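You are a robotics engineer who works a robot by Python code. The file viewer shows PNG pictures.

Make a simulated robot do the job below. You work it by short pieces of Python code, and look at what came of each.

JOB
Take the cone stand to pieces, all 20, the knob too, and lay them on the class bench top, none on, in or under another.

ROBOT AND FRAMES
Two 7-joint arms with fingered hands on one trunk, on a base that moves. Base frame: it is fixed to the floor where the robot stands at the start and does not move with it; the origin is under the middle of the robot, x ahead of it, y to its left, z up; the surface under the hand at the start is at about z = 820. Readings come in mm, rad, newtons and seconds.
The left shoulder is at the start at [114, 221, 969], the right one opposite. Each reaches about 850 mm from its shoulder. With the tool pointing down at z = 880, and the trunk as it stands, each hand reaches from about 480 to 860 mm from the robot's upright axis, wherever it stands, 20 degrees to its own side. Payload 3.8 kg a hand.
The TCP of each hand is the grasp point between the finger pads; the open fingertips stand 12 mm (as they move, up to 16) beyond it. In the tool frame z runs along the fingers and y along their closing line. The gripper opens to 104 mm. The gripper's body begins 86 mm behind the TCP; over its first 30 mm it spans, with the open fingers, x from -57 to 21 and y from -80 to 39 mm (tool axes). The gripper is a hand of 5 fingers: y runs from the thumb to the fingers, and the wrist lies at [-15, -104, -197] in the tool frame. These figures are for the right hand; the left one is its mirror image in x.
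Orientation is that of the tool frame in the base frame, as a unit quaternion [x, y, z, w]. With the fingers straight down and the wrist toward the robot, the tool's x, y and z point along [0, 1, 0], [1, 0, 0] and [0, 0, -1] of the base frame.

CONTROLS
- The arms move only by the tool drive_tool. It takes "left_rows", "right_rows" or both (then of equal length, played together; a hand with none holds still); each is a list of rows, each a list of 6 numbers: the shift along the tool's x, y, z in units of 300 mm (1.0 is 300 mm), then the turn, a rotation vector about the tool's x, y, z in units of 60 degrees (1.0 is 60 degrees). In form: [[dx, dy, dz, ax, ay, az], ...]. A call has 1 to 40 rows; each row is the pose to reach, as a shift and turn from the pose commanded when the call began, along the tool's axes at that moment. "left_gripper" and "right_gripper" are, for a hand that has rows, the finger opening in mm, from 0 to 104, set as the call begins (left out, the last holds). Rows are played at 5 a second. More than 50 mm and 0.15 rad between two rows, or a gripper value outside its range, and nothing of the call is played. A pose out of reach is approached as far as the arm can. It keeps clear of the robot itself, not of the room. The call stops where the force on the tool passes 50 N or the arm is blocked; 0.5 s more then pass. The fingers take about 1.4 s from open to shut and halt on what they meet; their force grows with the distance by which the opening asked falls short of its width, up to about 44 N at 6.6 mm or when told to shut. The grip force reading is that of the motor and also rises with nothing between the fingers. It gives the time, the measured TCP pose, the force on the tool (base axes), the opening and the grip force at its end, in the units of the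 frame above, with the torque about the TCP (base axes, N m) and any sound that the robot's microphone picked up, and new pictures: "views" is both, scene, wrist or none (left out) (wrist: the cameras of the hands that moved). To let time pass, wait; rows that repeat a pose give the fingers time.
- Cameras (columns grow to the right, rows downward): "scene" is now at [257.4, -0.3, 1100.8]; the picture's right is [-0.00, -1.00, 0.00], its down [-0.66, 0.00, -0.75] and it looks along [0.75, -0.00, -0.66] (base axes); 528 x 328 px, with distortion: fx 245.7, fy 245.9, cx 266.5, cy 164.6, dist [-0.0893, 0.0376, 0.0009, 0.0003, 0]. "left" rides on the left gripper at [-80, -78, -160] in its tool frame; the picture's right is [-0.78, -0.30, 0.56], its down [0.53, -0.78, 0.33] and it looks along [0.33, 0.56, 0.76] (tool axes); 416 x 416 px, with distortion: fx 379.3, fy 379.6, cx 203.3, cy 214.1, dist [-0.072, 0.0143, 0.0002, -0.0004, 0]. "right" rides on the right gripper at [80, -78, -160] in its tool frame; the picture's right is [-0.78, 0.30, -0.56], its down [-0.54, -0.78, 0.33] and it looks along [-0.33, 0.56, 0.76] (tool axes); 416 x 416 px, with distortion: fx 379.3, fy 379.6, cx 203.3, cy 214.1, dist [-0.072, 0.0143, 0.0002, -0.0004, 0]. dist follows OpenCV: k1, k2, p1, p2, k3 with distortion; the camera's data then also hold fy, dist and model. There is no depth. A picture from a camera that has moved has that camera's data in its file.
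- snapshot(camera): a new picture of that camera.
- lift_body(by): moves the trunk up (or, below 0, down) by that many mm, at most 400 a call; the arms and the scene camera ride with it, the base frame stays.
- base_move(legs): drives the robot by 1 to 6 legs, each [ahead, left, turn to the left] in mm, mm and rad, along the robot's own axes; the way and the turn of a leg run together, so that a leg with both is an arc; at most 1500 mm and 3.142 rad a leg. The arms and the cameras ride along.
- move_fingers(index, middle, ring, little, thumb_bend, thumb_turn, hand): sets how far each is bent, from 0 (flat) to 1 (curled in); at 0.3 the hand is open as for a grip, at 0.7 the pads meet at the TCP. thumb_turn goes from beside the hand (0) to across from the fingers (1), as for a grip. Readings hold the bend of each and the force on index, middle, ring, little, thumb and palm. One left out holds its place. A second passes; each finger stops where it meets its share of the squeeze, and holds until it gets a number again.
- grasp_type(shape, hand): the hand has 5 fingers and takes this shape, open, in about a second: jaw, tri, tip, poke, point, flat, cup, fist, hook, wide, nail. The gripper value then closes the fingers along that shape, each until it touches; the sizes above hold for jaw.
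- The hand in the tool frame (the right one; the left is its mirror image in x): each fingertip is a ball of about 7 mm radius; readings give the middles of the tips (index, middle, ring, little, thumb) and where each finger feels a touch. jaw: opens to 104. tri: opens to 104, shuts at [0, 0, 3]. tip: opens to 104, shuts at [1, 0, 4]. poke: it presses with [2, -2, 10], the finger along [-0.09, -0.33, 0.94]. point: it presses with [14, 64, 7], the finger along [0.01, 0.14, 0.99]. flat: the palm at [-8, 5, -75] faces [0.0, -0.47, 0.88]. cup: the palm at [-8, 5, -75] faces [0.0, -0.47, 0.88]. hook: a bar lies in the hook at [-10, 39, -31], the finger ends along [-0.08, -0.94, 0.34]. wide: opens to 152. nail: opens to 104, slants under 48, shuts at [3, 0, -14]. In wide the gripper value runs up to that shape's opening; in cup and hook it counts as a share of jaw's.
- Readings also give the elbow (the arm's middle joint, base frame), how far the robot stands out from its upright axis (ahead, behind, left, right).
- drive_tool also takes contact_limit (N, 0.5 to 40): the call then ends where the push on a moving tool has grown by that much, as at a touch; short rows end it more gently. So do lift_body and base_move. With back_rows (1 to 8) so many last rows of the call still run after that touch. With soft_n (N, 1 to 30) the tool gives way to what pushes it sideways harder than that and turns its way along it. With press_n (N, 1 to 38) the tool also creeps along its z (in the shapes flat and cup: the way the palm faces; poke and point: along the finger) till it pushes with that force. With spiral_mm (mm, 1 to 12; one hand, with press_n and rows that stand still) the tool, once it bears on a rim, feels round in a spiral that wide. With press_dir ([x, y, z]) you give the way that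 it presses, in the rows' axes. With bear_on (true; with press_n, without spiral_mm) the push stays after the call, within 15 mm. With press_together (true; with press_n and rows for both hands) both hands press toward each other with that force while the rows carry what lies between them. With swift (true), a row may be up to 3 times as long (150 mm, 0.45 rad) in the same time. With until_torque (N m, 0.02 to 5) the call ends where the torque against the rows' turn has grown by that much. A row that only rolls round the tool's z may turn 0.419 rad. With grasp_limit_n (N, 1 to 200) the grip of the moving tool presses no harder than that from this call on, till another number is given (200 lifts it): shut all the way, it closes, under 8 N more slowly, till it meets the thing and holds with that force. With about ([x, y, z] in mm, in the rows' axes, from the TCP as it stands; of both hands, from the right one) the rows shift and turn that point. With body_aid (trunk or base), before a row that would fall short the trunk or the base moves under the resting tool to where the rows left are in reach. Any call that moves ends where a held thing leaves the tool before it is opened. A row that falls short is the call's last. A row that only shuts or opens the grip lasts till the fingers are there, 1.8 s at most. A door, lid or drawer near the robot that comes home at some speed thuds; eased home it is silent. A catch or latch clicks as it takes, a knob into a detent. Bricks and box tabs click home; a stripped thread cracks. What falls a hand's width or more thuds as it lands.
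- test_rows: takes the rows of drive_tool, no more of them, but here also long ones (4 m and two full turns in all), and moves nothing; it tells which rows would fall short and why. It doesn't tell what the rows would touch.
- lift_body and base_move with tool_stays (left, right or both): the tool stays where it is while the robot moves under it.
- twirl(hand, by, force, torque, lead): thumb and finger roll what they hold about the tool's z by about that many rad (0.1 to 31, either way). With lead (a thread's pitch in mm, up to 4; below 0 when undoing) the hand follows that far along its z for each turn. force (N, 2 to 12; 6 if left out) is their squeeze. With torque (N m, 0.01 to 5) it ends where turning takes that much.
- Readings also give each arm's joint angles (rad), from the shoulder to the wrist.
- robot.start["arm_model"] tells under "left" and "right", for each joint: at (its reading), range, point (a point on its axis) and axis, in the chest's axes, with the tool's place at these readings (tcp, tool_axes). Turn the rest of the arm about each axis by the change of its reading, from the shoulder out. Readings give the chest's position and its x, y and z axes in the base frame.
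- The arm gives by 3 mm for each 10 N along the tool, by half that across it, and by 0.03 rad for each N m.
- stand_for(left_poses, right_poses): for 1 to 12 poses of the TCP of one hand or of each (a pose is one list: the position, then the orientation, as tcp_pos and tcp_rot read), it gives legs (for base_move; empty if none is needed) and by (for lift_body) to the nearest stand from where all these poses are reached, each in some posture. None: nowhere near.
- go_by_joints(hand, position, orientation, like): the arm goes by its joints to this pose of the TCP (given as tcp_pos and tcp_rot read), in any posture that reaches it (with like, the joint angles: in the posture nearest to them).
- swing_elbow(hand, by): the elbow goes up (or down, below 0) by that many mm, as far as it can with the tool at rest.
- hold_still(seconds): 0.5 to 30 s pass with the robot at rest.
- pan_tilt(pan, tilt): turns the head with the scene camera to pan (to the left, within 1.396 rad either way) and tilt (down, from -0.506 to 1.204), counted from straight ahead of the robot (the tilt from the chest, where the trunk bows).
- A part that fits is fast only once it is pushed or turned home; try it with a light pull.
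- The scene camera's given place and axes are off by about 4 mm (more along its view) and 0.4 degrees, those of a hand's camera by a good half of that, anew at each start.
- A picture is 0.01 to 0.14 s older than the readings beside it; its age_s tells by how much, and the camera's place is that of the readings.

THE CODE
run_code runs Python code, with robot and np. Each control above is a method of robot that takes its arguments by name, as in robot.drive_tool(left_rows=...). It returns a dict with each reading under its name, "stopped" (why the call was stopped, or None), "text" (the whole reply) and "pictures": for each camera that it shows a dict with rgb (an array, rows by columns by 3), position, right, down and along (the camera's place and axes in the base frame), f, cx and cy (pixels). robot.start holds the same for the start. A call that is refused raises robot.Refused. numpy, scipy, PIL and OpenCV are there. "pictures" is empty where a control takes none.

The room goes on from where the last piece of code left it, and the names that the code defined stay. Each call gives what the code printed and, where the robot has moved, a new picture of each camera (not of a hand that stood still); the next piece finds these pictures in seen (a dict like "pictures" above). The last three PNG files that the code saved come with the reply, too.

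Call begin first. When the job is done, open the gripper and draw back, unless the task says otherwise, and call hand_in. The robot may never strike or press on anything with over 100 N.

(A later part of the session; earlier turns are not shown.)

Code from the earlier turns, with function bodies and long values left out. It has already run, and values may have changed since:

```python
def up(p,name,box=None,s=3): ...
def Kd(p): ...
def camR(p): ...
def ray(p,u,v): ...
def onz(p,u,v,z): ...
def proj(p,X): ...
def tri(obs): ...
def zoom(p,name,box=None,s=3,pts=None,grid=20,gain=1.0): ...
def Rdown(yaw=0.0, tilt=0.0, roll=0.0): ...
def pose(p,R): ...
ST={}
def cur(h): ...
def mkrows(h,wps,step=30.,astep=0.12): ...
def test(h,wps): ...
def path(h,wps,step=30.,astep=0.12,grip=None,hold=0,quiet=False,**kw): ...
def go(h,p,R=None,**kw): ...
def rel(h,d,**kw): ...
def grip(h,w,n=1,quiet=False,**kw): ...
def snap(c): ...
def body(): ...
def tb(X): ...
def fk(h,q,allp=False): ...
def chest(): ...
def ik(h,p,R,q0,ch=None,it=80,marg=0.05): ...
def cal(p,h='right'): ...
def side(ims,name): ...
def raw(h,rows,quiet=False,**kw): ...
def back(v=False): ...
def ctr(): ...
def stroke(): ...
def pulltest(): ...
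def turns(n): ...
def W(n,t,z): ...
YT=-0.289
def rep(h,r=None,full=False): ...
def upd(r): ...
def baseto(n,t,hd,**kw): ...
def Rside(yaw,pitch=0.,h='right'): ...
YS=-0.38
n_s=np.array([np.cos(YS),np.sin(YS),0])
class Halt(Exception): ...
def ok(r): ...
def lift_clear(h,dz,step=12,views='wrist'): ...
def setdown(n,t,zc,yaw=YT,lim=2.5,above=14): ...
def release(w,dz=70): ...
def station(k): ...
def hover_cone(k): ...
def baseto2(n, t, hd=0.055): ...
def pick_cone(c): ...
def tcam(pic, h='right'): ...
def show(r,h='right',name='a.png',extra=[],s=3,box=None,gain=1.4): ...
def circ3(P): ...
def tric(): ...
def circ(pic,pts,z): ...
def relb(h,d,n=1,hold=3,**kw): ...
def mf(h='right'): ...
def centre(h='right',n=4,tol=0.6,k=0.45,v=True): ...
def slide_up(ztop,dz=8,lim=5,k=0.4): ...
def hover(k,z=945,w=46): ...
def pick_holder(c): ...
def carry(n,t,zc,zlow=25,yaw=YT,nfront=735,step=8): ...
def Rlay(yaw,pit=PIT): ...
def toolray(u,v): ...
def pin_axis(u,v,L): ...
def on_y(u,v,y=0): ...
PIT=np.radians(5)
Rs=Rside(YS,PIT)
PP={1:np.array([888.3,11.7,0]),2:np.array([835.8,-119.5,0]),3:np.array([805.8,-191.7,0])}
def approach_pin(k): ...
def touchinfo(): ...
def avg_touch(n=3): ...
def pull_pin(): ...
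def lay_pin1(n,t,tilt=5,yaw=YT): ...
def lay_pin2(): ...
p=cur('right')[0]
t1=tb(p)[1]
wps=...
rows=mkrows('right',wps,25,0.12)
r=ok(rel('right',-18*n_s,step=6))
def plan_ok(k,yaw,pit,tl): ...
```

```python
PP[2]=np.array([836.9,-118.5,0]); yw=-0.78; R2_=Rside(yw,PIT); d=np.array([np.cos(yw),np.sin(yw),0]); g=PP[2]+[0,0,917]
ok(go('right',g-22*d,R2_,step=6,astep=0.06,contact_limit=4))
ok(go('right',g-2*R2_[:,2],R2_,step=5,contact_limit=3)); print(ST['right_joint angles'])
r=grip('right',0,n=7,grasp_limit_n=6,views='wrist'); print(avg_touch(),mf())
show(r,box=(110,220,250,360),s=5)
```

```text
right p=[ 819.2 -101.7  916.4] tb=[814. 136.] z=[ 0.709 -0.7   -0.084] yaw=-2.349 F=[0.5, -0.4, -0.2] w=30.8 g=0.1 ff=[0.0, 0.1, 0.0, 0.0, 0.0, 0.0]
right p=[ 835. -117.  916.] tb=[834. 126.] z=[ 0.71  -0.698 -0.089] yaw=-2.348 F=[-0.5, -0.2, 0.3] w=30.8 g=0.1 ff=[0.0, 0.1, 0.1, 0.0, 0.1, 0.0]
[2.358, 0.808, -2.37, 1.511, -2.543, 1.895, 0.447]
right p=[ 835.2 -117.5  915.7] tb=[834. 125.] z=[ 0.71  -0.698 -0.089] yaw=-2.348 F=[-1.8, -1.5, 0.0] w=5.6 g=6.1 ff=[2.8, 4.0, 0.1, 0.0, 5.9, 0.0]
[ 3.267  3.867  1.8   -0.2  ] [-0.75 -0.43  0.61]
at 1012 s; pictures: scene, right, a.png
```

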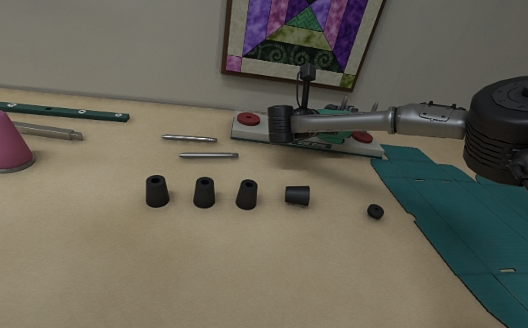

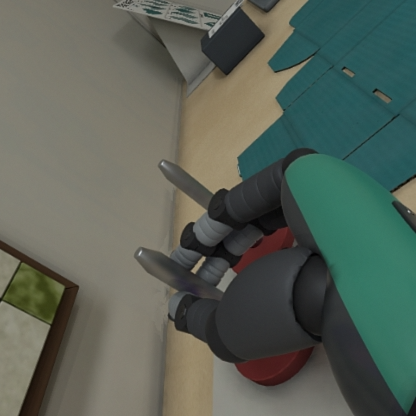

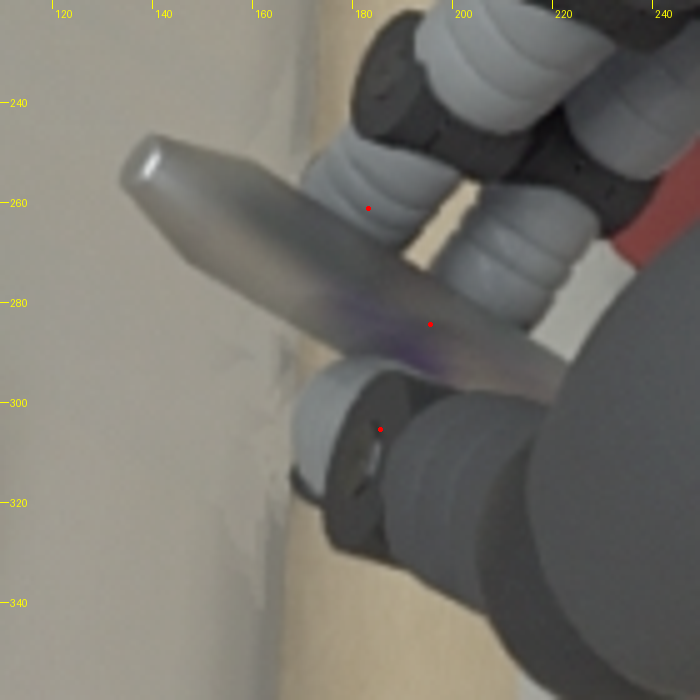

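```python
r=pull_pin(); show(r,name='b.png',s=1.5)
r=lay_pin1(722,308)
```

```text
right p=[ 837.6 -120.4  921.8] tb=[837. 123.] z=[ 0.71  -0.698 -0.086] yaw=-2.348 F=[3.4, -3.1, -2.4] w=2.8 g=12.7 ff=[4.6, 4.1, 0.0, 0.0, 8.9, 0.1]
[839.9, -121.0, 927.4] [ 4.97 -3.32 -5.62] 2.2 11.7  
Traceback (most recent call last):
  File "code93", line 2, in <module>
    r=pull_pin(); show(r,name='b.png',s=1.5)
  File "code87", line 6, in pull_pin
    slide_up(945,dz=7,k=0.8)
    ~~~~~~~~^^^^^^^^^^^^^^^^
  File "code64", line 20, in slide_up
    if mf()[2]<-3 or ST['right_grasp_force']<2 or (r['stopped'] and 'left the tool' in r['stopped']): raise Halt('check')
                                                                                                      ^^^^^^^^^^^^^^^^^^^
Halt: check
at 1017 s; pictures: scene, right
```

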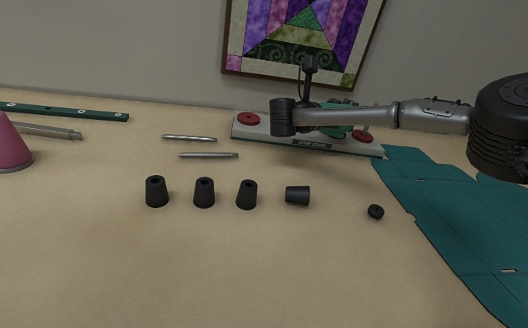

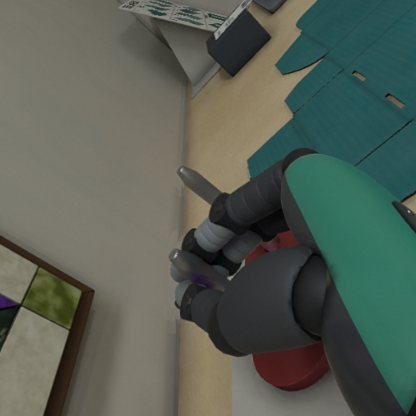

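```python
rep('right',full=True)
grip('right',30,n=3)
ok(go('right',g-3.2*R2_[:,2]+[0,0,8],R2_,step=3,contact_limit=4,quiet=True))
r=ok(go('right',g-3.2*R2_[:,2],R2_,step=3,contact_limit=3,views='wrist')); a=show(r,name=None,box=(110,220,250,360),s=4,extra=[PP[2]+[0,0,952.5]])
r=grip('right',0,n=7,grasp_limit_n=6,views='wrist'); print(avg_touch(4),mf())
side([a,show(r,name=None,box=(110,220,250,360),s=4)],'a.png')
```

```text
right p=[ 839.9 -121.   927.4] tb=[840. 123.] z=[ 0.712 -0.697 -0.088] yaw=-2.346 F=[5.4, -2.8, -4.9] w=2.2 g=11.7 ff=[4.1, 3.2, 0.0, 0.0, 7.7, 0.1]
   q [2.379, 0.808, -2.367, 1.501, -2.546, 1.887, 0.417] elbow [494.3, -36.9, 1053.8] T [-0.04, -0.04, 0.06] tips [[7.0, 5.6, 2.7], [-8.9, 4.6, 3.3], [-25.6, -4.3, -65.0], [-37.2, -5.0, -70.9], [-0.3, -5.0, 2.2]] touch [[6.7, 5.6, -4.9], [-10.3, 4.1, -2.4], None, None, [-1.1, -3.3, -6.2]]
right p=[ 839.8 -120.5  928.3] tb=[839. 124.] z=[ 0.71  -0.698 -0.089] yaw=-2.348 F=[-0.2, 0.0, 0.2] w=29.7 g=0.0 ff=[0.1, 0.0, 0.0, 0.1, 0.0, 0.1]
right p=[ 833.6 -116.9  916.9] tb=[832. 126.] z=[ 0.71  -0.699 -0.086] yaw=-2.348 F=[-0.8, -0.3, 0.1] w=29.7 g=0.1 ff=[0.1, 0.0, 0.0, 0.1, 0.1, 0.0]
right p=[ 834.2 -117.1  915.3] tb=[833. 125.] z=[ 0.711 -0.698 -0.087] yaw=-2.347 F=[0.0, -0.7, -0.1] w=7.3 g=6.5 ff=[2.7, 4.1, 0.0, 0.0, 5.6, 0.0]
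[ 2.85   2.75   2.275 -1.7  ] [-0.7  -0.73 -0.23]
at 1027 s; pictures: scene, right, a.png
```

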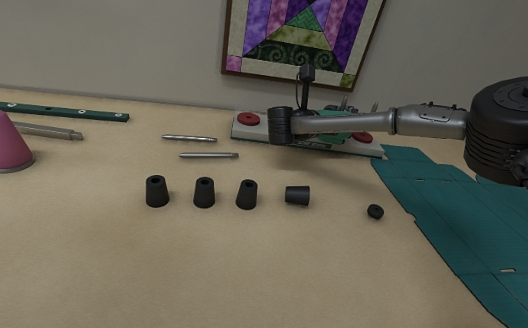

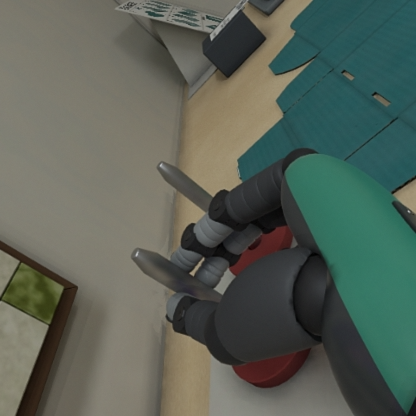

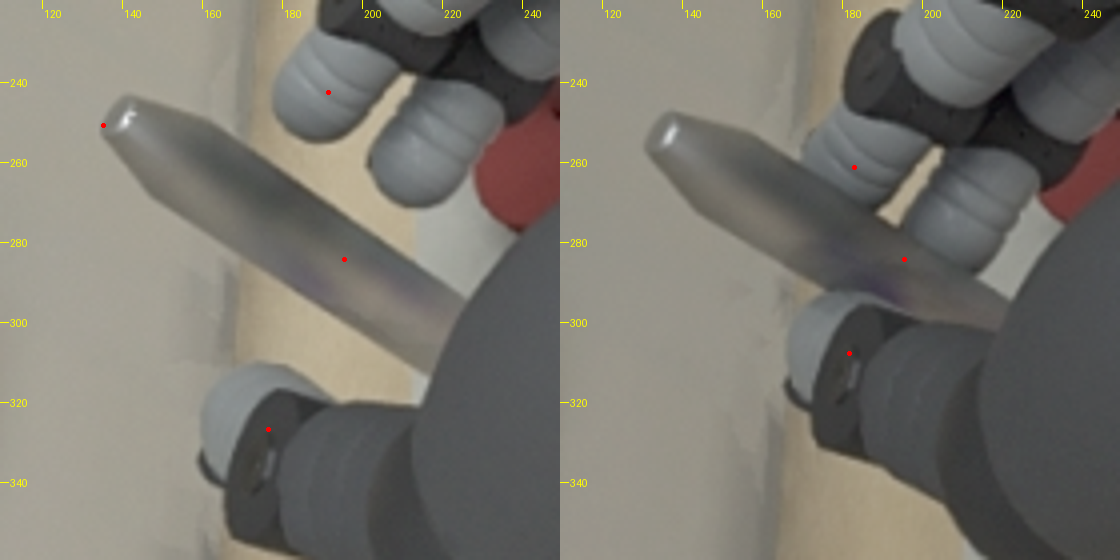

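```python
grip('right',0,n=4,grasp_limit_n=22); print(avg_touch(),mf())
def pop():
    for i in range(5):
        r=relb('right',[0,0,2],n=2,hold=3); print(ST['right_tcp_pos'],mf(),touchinfo(),r.get('heard',''))
        ti=touchinfo()
        if ti is None or ti[:3].mean()<0 or ti[:3].mean()>6.5 or mf()[2]<-16: raise Halt('slipping')
        if r.get('heard'): return True
    return False
print(pop())
pic=snap('right'); show(pic,s=2)
```

```text
right p=[ 834.4 -117.   915.6] tb=[833. 126.] z=[ 0.71  -0.698 -0.089] yaw=-2.347 F=[0.0, -1.4, 0.3] w=6.3 g=21.7 ff=[9.8, 12.1, 0.0, 0.0, 20.5, 0.1]
[ 2.833  3.267  2.167 -0.7  ] [-0.95 -2.07 -0.31]
[835.6, -115.7, 917.6] [-0.6  -0.85 -3.43] [ 2.8  3.6  2.2 -0.7] 
[835.1, -117.5, 919.0] [-0.5  -1.25 -8.04] [ 3.5  2.8  2.7 -0.3] 
[834.6, -116.2, 924.8] [-0.62 -1.2  -0.88] [ 2.5  3.1  2.3 -0.9] 
[834.2, -115.3, 924.1] [-0.23 -0.94 -2.4 ] [ 2.8  3.3  1.5 -0.9] 
[833.2, -115.4, 927.0] [-0.13 -0.22 -0.75] [ 2.8  3.   2.2 -0.8] pop
True
at 1036 s; pictures: scene, right, a.png
```

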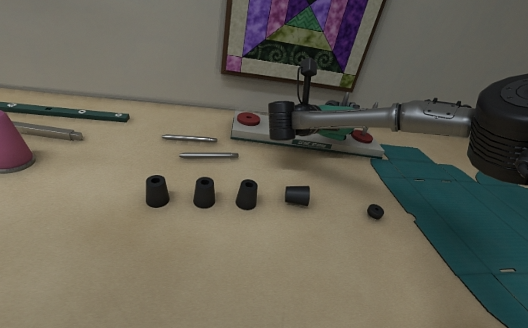

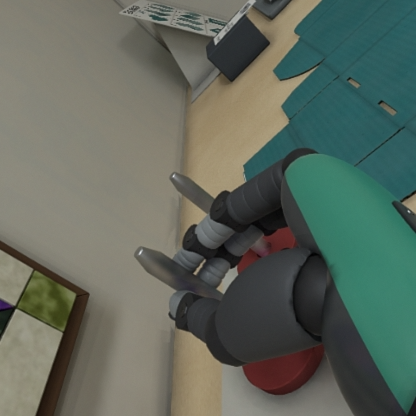

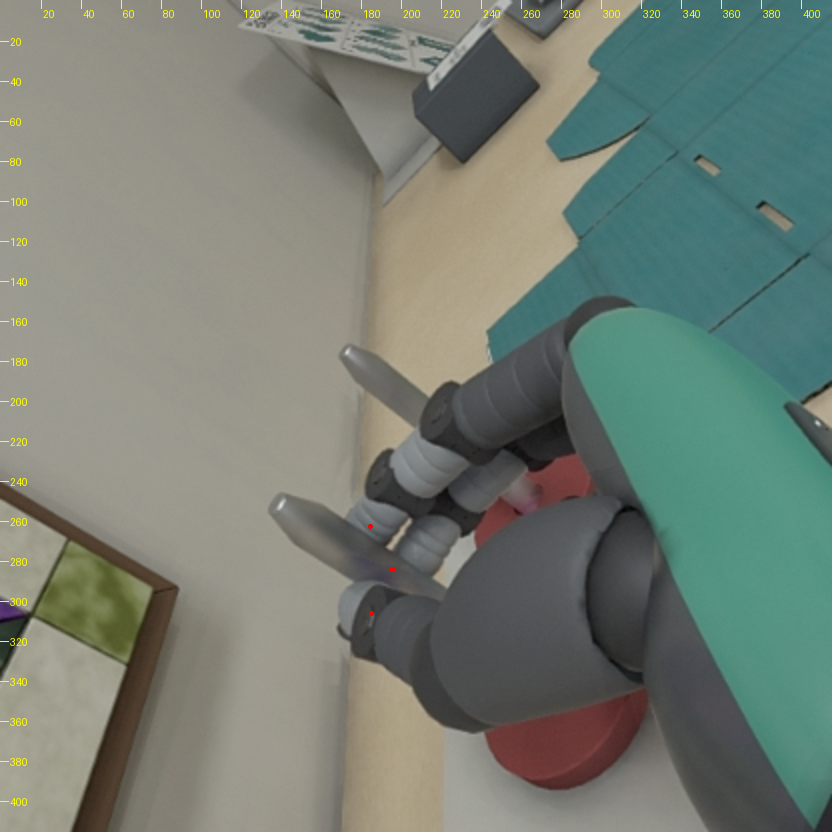

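```python
def finish_pull():
    grip('right',0,n=3,grasp_limit_n=12,quiet=True)
    slide_up(945,dz=7,k=0.4)
    r=ok(rel('right',[0,0,962-cur('right')[0][2]],step=4,contact_limit=4,hold=2,views='both')); print(touchinfo()); return r
r=finish_pull(); show(r,name='b.png',s=1.5)
ti=touchinfo()
if ti is None or ti[:3].min()<0: raise Halt('tilted')
r=lay_pin1(722,308)
```

```text
[834.7, -114.7, 934.4] [ 0.26  0.44 -0.28] 6.2 12.9  
[834.9, -114.9, 939.8] [-0.03  0.13 -0.35] 6.0 12.3  
[836.0, -114.1, 946.8] [ 0.19  0.   -0.36] 6.0 12.2  
right p=[ 834.8 -113.2  964.1] tb=[833. 129.] z=[ 0.71  -0.699 -0.087] yaw=-2.348 F=[0.6, 1.0, -0.4] w=6.5 g=12.2 ff=[3.6, 7.6, 0.1, 0.1, 11.2, 0.1]
[ 3.3  3.1  1.1 -1.4]
right p=[780.4  89.9 852.8] tb=[722. 309.] z=[-0.019 -0.084 -0.996] yaw=-0.290 F=[0.5, 0.2, 0.1] w=5.5 g=11.5 ff=[3.7, 6.9, 0.0, 0.0, 10.5, 0.0]
[ 1.1  4.1  2.5 -1.4]
at 1056 s; pictures: scene, right, b.png, a.png
```

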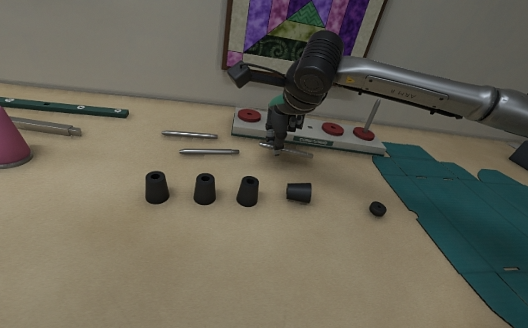

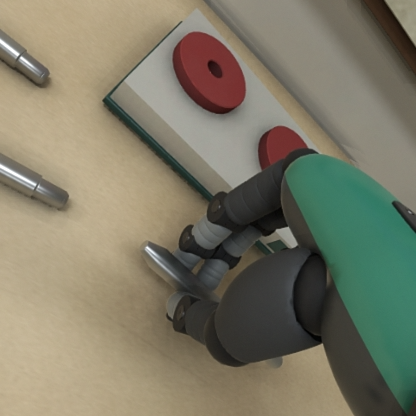

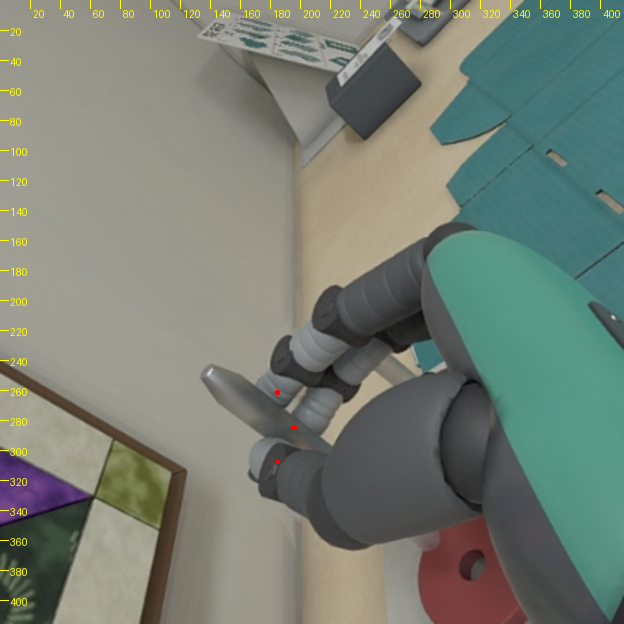

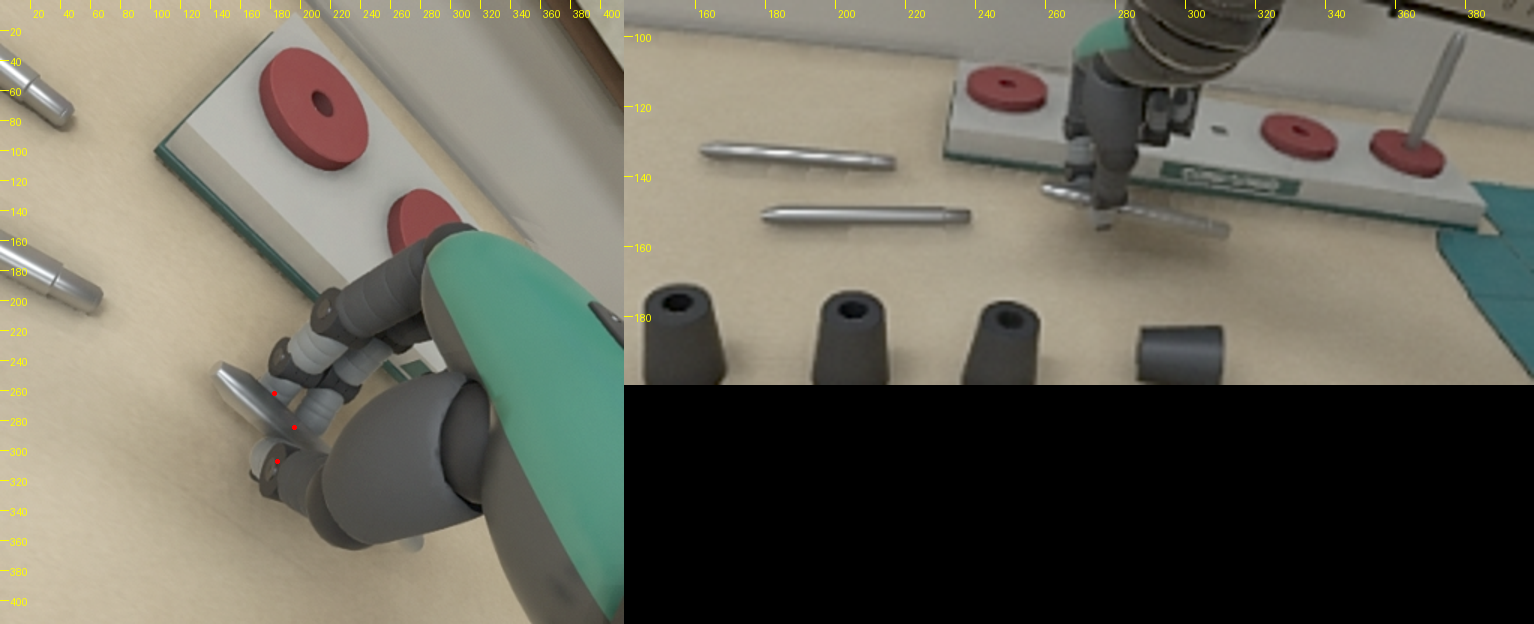

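```python
lay_pin2()
ok(go('right',np.r_[cur('right')[0][:2],960],None)); print(ST['right_joint angles'])
PP[3]=np.array([806.3,-191.2,0])
def plan_ok(k,yaw,pit,tl):
    R=Rside(yaw,pit); g=PP[k]+[0,0,917]; d=np.array([np.cos(yaw),np.sin(yaw),0]); t1=tb(g)[1]
    wps=[(g-55*d+[0,0,70],R),(g-30*d,R),(g,None),(g+[0,0,45],None),(W(785,t1+60,960),None),(W(730,tl,895),Rlay(YT,pit)),(W(725,tl,830),None)]
    rows=mkrows('right',wps,40,0.145); return len(rows),robot.test_rows(right_rows=rows[:40])['text'].split('\n')[0][:150]
for yaw in (-0.8,-0.95,-1.1): print(yaw,plan_ok(3,yaw,PIT,175))
```

```text
right p=[779.3  90.  832.7] tb=[721. 308.] z=[-0.021 -0.086 -0.996] yaw=-0.287 F=[0.1, -0.3, -0.4] w=6.1 g=11.6 ff=[4.9, 6.7, 0.0, 0.1, 10.7, 0.0] STOPPED: stopped in row 16 (right hand): the force on the tool changed by as much as was asked; the commanded pose now 
right p=[780.2  89.1 957.9] tb=[723. 308.] z=[-0.019 -0.084 -0.996] yaw=-0.287 F=[-0.3, 0.2, -0.8] w=29.3 g=0.2 ff=[0.0, 0.0, 0.0, 0.0, 0.1, 0.0]
[2.656, 1.038, -1.922, 1.785, -1.765, 1.487, -2.155]
-0.8 (43, 'every row is in reach')
-0.95 (45, 'right hand would fall short: row 17, 18, 25, 26 (row 17: joint 3, 6 at its end (1 is at the shoulder); short by 6.0 mm and 0.07 rad; another posture o')
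-1.1 (46, 'right hand would fall short: row 15, 16, 17, 18, 19, 25, 26, 27, 28, 29 (row 15: joint 3, 6 at its end (1 is at the shoulder); short by 8.0 mm and 0.1')
at 1069 s; pictures: scene, right, b.png
```

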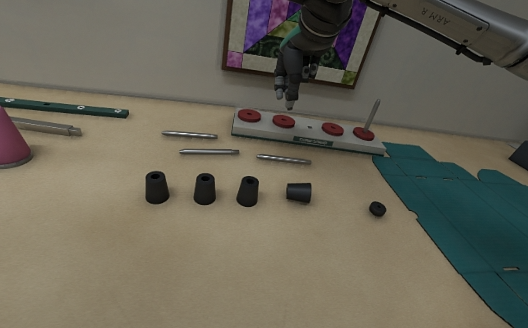

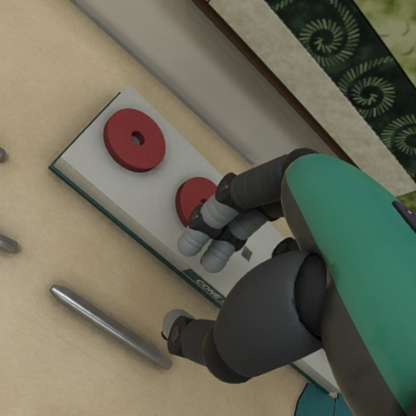

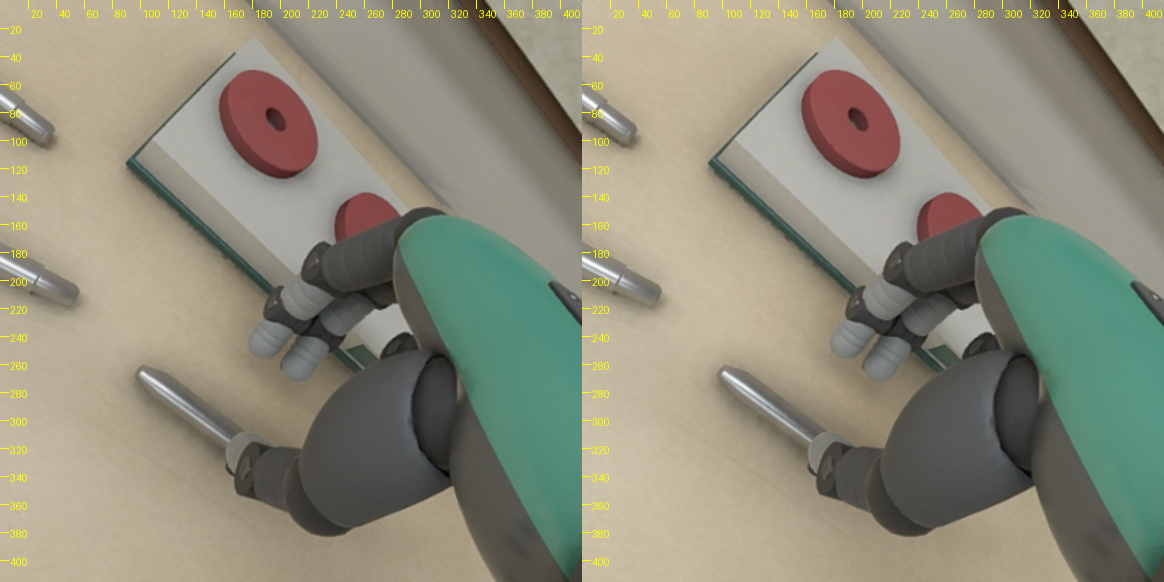

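```python
yw=-0.8; R3_=Rside(yw,PIT); d=np.array([np.cos(yw),np.sin(yw),0]); g=PP[3]+[0,0,917]
ok(go('right',g-55*d+[0,0,70],R3_,step=20,grip=32))
ok(go('right',g-30*d,R3_,step=8,contact_limit=4))
r=ok(go('right',g-3.2*R3_[:,2],R3_,step=5,contact_limit=3,views='wrist')); print(ST['right_joint angles'])
a=show(r,name=None,box=(110,220,250,360),s=4,extra=[PP[3]+[0,0,952.5]])
r=grip('right',0,n=7,grasp_limit_n=6,views='wrist'); print(avg_touch(4),mf())
side([a,show(r,name=None,box=(110,220,250,360),s=4)],'a.png')
```

```text
right p=[ 767.  -150.   989.6] tb=[778.  75.] z=[ 0.699 -0.711 -0.084] yaw=-2.364 F=[0.1, 0.3, -0.3] w=32.6 g=0.1 ff=[0.1, 0.0, 0.0, 0.0, 0.1, 0.0]
right p=[ 786.9 -171.   917.9] tb=[803.  60.] z=[ 0.687 -0.721 -0.088] yaw=-2.380 F=[0.2, 0.0, 0.0] w=32.6 g=0.0 ff=[0.0, 0.1, 0.0, 0.1, 0.1, 0.0]
right p=[ 801.8 -189.3  916.5] tb=[823.  47.] z=[ 0.694 -0.714 -0.087] yaw=-2.371 F=[-0.4, 0.1, -0.5] w=32.6 g=0.0 ff=[0.0, 0.0, 0.0, 0.0, 0.0, 0.1]
[2.454, 1.028, -2.421, 1.602, -2.679, 1.84, 0.384]
right p=[ 801.6 -189.1  916.5] tb=[822.  47.] z=[ 0.694 -0.714 -0.089] yaw=-2.371 F=[-0.1, -0.4, -0.4] w=9.0 g=6.0 ff=[1.7, 3.6, 0.1, 0.1, 4.8, 0.1]
[ 5.3    4.7    4.3   -1.275] [-0.47  0.13  0.32]
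at 1084 s; pictures: scene, right, a.png
```

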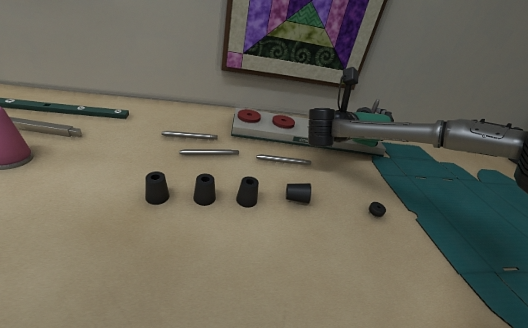

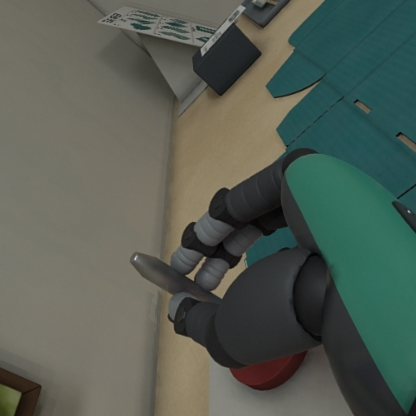

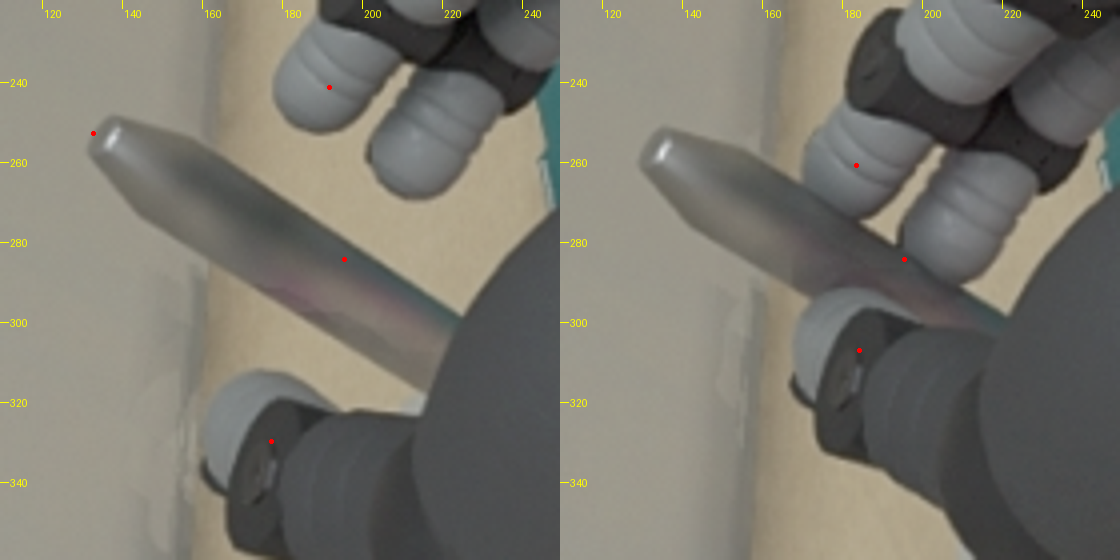

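```python
grip('right',26,n=2,quiet=True)
raw('right',[[0,-0.5,1.5,0,0,0],[0,-1,3.0,0,0,0]],quiet=True)
r=grip('right',0,n=6,grasp_limit_n=6); ti=avg_touch(4); print(ti,mf())
if not 2.0<ti[:3].mean()<3.9: raise Halt('recheck')
grip('right',0,n=4,grasp_limit_n=22); print(avg_touch(),mf())
print(pop())
pic=snap('right'); show(pic,s=2)
```

```text
right p=[ 805.2 -188.7  916.7] tb=[826.  49.] z=[ 0.694 -0.714 -0.087] yaw=-2.371 F=[-0.4, 0.0, 0.5] w=7.1 g=5.6 ff=[2.9, 3.4, 0.0, 0.0, 4.7, 0.0]
[ 3.8   4.95  4.2  -1.  ] [-1.   -0.63  0.72]
Traceback (most recent call last):
  File "code99", line 5, in <module>
    if not 2.0<ti[:3].mean()<3.9: raise Halt('recheck')
                                  ^^^^^^^^^^^^^^^^^^^^^
Halt: recheck
at 1091 s; pictures: scene, right
```

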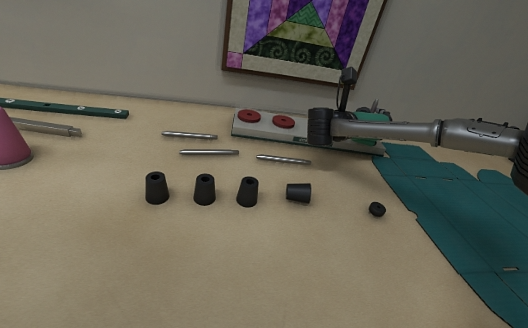

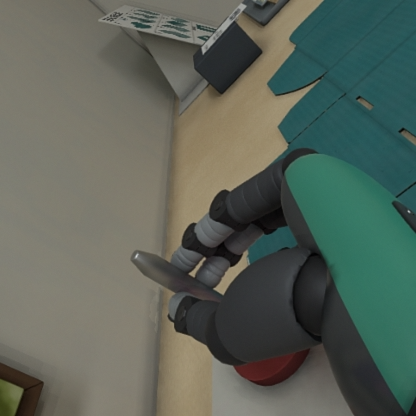

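```python
grip('right',26,n=2,quiet=True)
raw('right',[[0,0,1.3,0,0,0],[0,0,2.5,0,0,0]],quiet=True)
r=grip('right',0,n=6,grasp_limit_n=6); ti=avg_touch(4); print(ti,mf())
if not 2.0<ti[:3].mean()<3.9: raise Halt('recheck')
grip('right',0,n=4,grasp_limit_n=22); print(avg_touch(),mf())
print(pop())
pic=snap('right'); show(pic,s=2)
```

```text
right p=[ 806.6 -192.3  916.3] tb=[828.  46.] z=[ 0.694 -0.714 -0.087] yaw=-2.371 F=[-0.5, -1.6, -0.8] w=5.9 g=5.9 ff=[3.9, 3.1, 0.0, 0.0, 5.7, 0.0]
[ 3.1    3.275  2.05  -2.   ] [-0.75 -0.98 -0.02]
right p=[ 806.9 -191.4  916.1] tb=[828.  46.] z=[ 0.695 -0.714 -0.087] yaw=-2.370 F=[-1.2, -1.3, 0.6] w=4.9 g=21.5 ff=[11.5, 11.1, 0.1, 0.1, 21.5, 0.0]
[ 2.033  3.167  2.333 -1.2  ] [-0.22 -0.71  2.23]
[806.8, -192.5, 918.4] [-1.06 -0.96 -1.76] [ 1.8  2.9  1.9 -1.4] 
[807.9, -192.6, 918.7] [-0.88  0.22 -6.14] [ 2.1  2.7  1.5 -1.4] 
[807.8, -192.7, 920.8] [-0.97  0.47 -8.77] [ 1.7  2.8  1.7 -1.2] 
[806.4, -193.1, 924.6] [ 0.38  0.39 -1.9 ] None 
Traceback (most recent call last):
  File "code100", line 7, in <module>
    print(pop())
          ~~~^^
  File "code95", line 7, in pop
    if ti is None or ti[:3].mean()<0 or ti[:3].mean()>6.5 or mf()[2]<-16: raise Halt('slipping')
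                                                                          ^^^^^^^^^^^^^^^^^^^^^^
Halt: slipping
at 1105 s; pictures: scene, right
```

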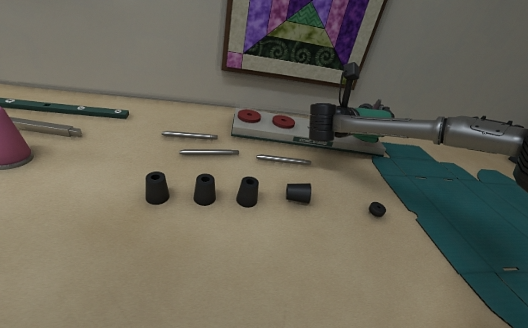

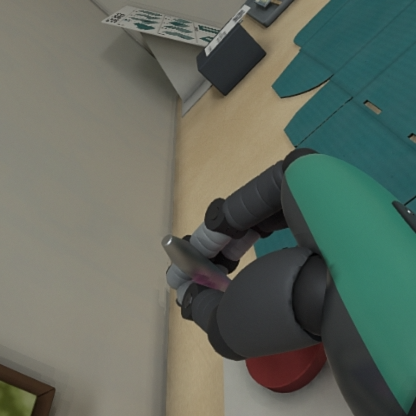

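```python
rep('right',full=True)
grip('right',28,n=3)
r=ok(go('right',np.array([805.8,-190.8,917]),R3_,step=3,contact_limit=4,views='wrist')); a=show(r,name=None,box=(110,220,250,360),s=4,extra=[PP[3]+[0,0,952.5]])
r=grip('right',0,n=7,grasp_limit_n=6,views='wrist'); print(avg_touch(4),mf())
side([a,show(r,name=None,box=(110,220,250,360),s=4)],'a.png')
```

```text
right p=[ 806.4 -193.1  924.6] tb=[828.  45.] z=[ 0.696 -0.713 -0.089] yaw=-2.369 F=[2.1, -0.2, 1.6] w=2.4 g=22.2 ff=[3.6, 0.1, 0.1, 0.1, 0.0, 0.0]
   q [2.459, 1.023, -2.412, 1.576, -2.677, 1.822, 0.363] elbow [450.0, -82.3, 1038.7] T [0.05, -0.06, -0.01] tips [[7.7, 1.4, 2.6], [-7.8, 3.6, 0.7], [-25.1, -5.1, -66.7], [-37.3, -5.8, -71.4], [0.5, -4.0, 0.4]] touch [[10.6, 6.2, -13.6], None, None, None, None]
right p=[ 806.7 -193.5  924.5] tb=[828.  44.] z=[ 0.693 -0.715 -0.086] yaw=-2.372 F=[-0.1, 0.0, -0.8] w=28.5 g=0.1 ff=[0.0, 0.0, 0.1, 0.0, 0.0, 0.1]
right p=[ 805.2 -189.3  914.9] tb=[826.  48.] z=[ 0.7   -0.709 -0.087] yaw=-2.362 F=[0.6, -0.6, 0.3] w=28.5 g=0.0 ff=[0.1, 0.0, 0.1, 0.1, 0.0, 0.0]
right p=[ 805.4 -189.4  915.2] tb=[826.  48.] z=[ 0.701 -0.708 -0.088] yaw=-2.361 F=[-0.7, -0.2, 0.1] w=1.4 g=6.4 ff=[4.0, 1.7, 0.1, 0.1, 5.2, 0.0]
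[-5.2    0.125 -3.8   -1.8  ] [-0.16 -0.59  0.01]
at 1114 s; pictures: scene, right, a.png
```

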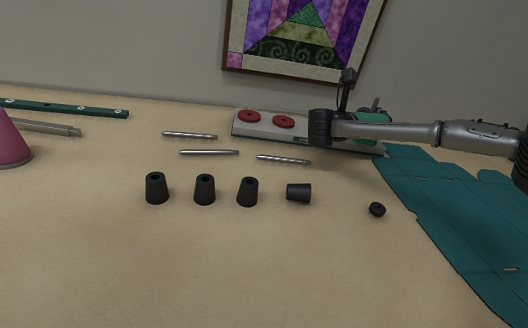

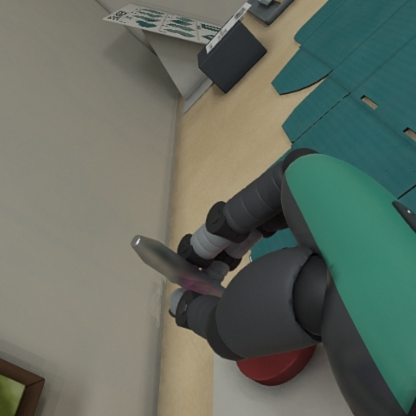

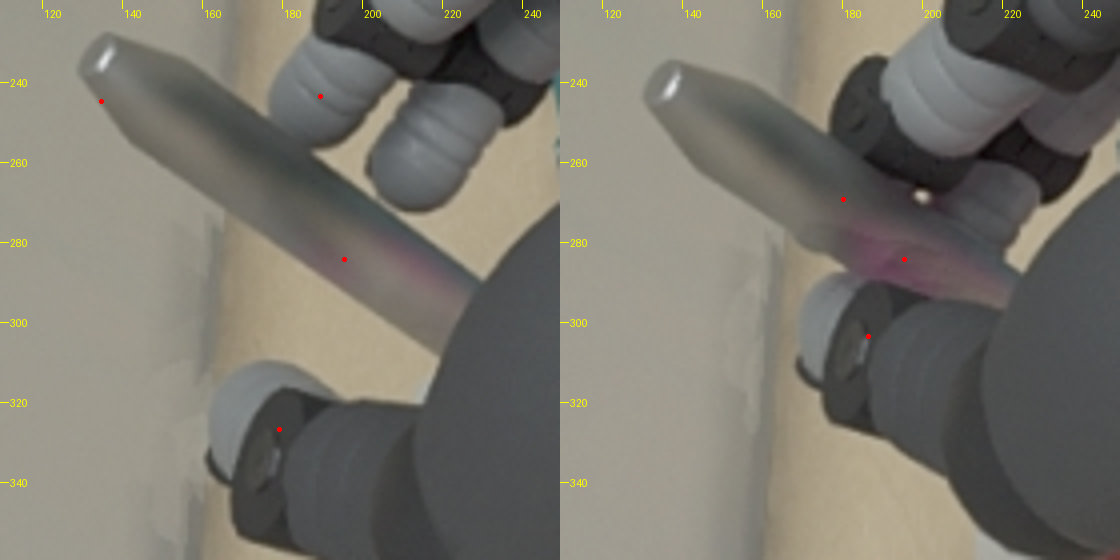

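```python
r=grip('right',30,n=3,views='wrist'); V1=tcam(r['pictures']['right'])
r=ok(rel('right',-25*d+[0,0,10],step=6,views='wrist',quiet=True))
r=ok(rel('right',np.array([0,0,55.]),step=10,views='both')); V2=tcam(r['pictures']['right']); sc=r['pictures']['scene']
side([zoom(V1,None,box=(100,200,240,340),s=4.5,gain=1.4,grid=10,pts=[PP[3]+[0,0,956]]),zoom(V2,None,box=(170,270,310,410),s=4.5,gain=1.4,grid=10,pts=[PP[3]+[0,0,956]])],'a.png')
zoom(sc,'b.png',box=(330,70,410,160),s=8,gain=1.4,grid=10,pts=[PP[3]+[0,0,956]])
```

```text
right p=[ 805.3 -189.3  915.2] tb=[826.  48.] z=[ 0.7   -0.709 -0.087] yaw=-2.362 F=[-0.2, -0.5, -0.7] w=29.6 g=0.1 ff=[0.0, 0.1, 0.1, 0.0, 0.0, 0.1]
right p=[ 789.8 -171.6  983.3] tb=[806.  61.] z=[ 0.7   -0.709 -0.087] yaw=-2.362 F=[0.3, 0.5, -0.3] w=29.6 g=0.1 ff=[0.0, 0.0, 0.0, 0.0, 0.0, 0.0]
at 1118 s; pictures: scene, right, a.png, b.png
```

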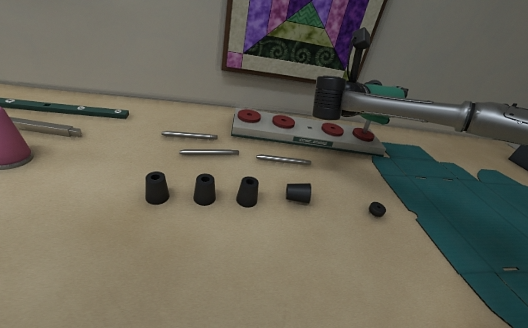

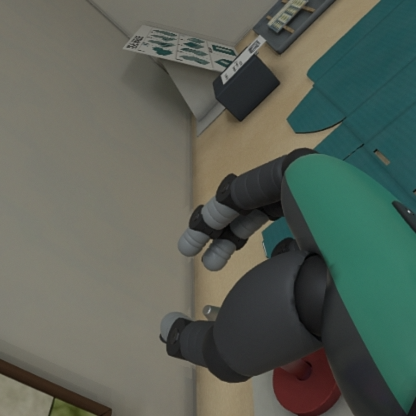

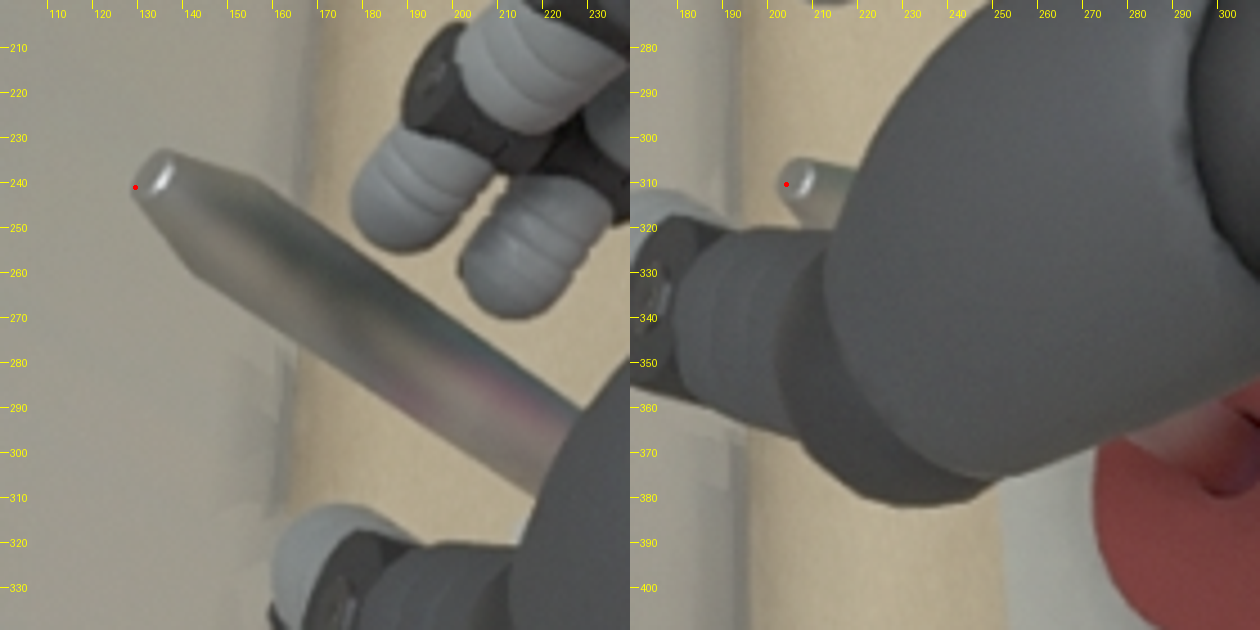

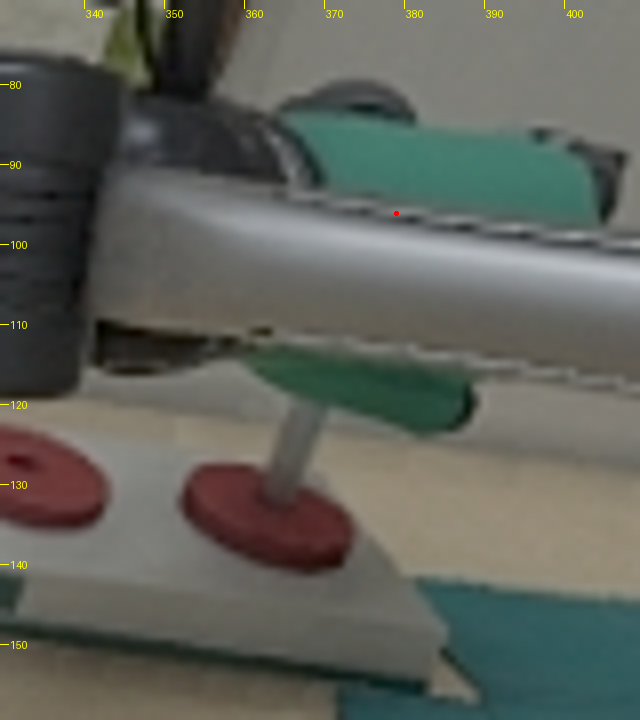

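```python
T3,e=tri([(V1,133.2,237.8),(V2,206,310)]); print(T3,e,R3_.T@(T3-PP[3]-[0,0,956]))
b3=PP[3]+[0,0,838]; g=b3+(T3-b3)*(919-838)/(T3[2]-838); print(g)
ok(go('right',g-30*d+[0,0,10],R3_,step=10,contact_limit=4,quiet=True))
ok(go('right',g-20*d,R3_,step=5,contact_limit=4,quiet=True))
r=ok(go('right',g-3.2*R3_[:,2],R3_,step=4,contact_limit=3,views='wrist')); a=show(r,name=None,box=(110,220,250,360),s=4,extra=[T3])
r=grip('right',0,n=7,grasp_limit_n=5,views='wrist'); print(avg_touch(4),mf())
side([a,show(r,name=None,box=(110,220,250,360),s=4)],'a.png')
```

```text
[ 804.205 -189.69   956.278] [array([-1.,  1.]), array([ 0.8, -0.8])] [ 0.055  0.45  -2.558]
[ 804.865 -190.166  919.   ]
right p=[ 803.  -185.2  918.5] tb=[823.  51.] z=[ 0.695 -0.714 -0.084] yaw=-2.369 F=[-0.2, 0.2, 0.8] w=29.6 g=0.0 ff=[0.0, 0.0, 0.1, 0.1, 0.0, 0.0]
right p=[ 802.7 -185.2  918.5] tb=[822.  51.] z=[ 0.693 -0.716 -0.086] yaw=-2.372 F=[-0.2, -0.8, 0.2] w=6.8 g=4.8 ff=[2.1, 2.8, 0.0, 0.0, 4.5, 0.1]
[1.875 2.85  1.275 0.2  ] [-0.24 -0.57 -0.41]
at 1128 s; pictures: scene, right, a.png
```

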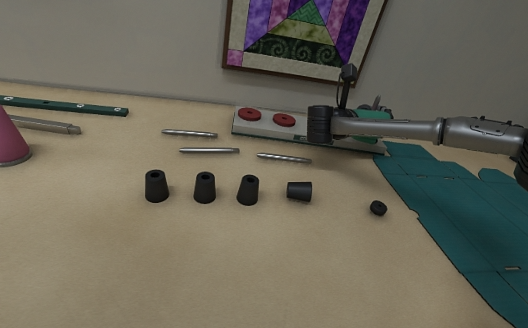

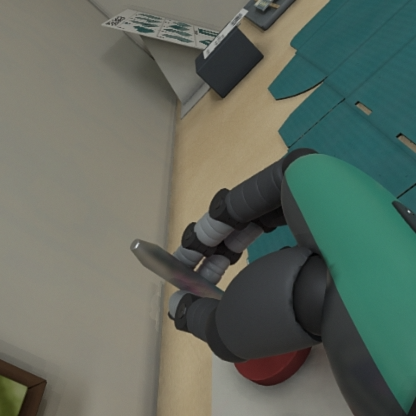

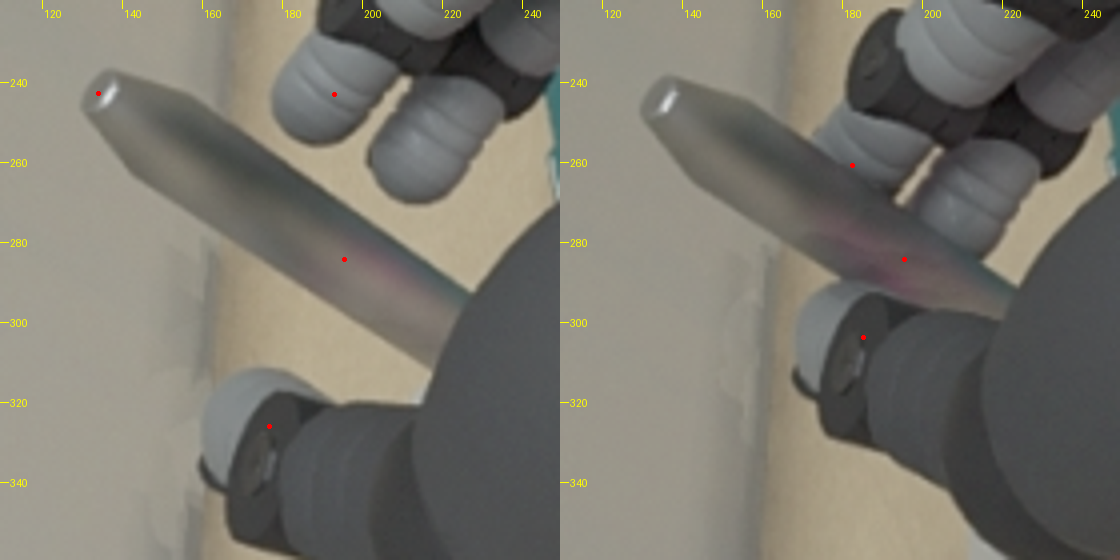

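```python
grip('right',26,n=2,quiet=True)
raw('right',[[0,0,-2.2,0,0,0]],quiet=True)
r=grip('right',0,n=6,grasp_limit_n=5); ti=avg_touch(4); print(ti,mf())
if not 2.6<ti[:3].mean()<4.0: raise Halt('recheck')
grip('right',0,n=4,grasp_limit_n=14); print(avg_touch(),mf())
print(pop())
pic=snap('right'); show(pic,s=2)
```

```text
right p=[ 801.7 -184.6  921.2] tb=[821.  52.] z=[ 0.693 -0.716 -0.086] yaw=-2.372 F=[-0.4, -0.4, -0.4] w=4.3 g=5.3 ff=[2.3, 4.5, 0.1, 0.1, 6.0, 0.0]
[ 3.075  5.125  3.575 -1.4  ] [-0.46 -0.37  0.22]
right p=[ 801.6 -184.7  921.3] tb=[821.  51.] z=[ 0.692 -0.717 -0.085] yaw=-2.373 F=[-0.7, 0.2, 1.1] w=4.6 g=14.0 ff=[6.1, 9.2, 0.0, 0.1, 14.3, 0.0]
[ 3.467  4.867  2.633 -1.   ] [-0.32 -0.01  0.25]
[801.9, -185.1, 920.4] [-0.92 -0.41 -2.93] [ 3.1  5.6  2.9 -0.9] 
[801.7, -183.6, 924.3] [-0.43 -0.01  0.27] [ 3.3  4.9  3.1 -1.1] pop
True
at 1139 s; pictures: scene, right, a.png
```

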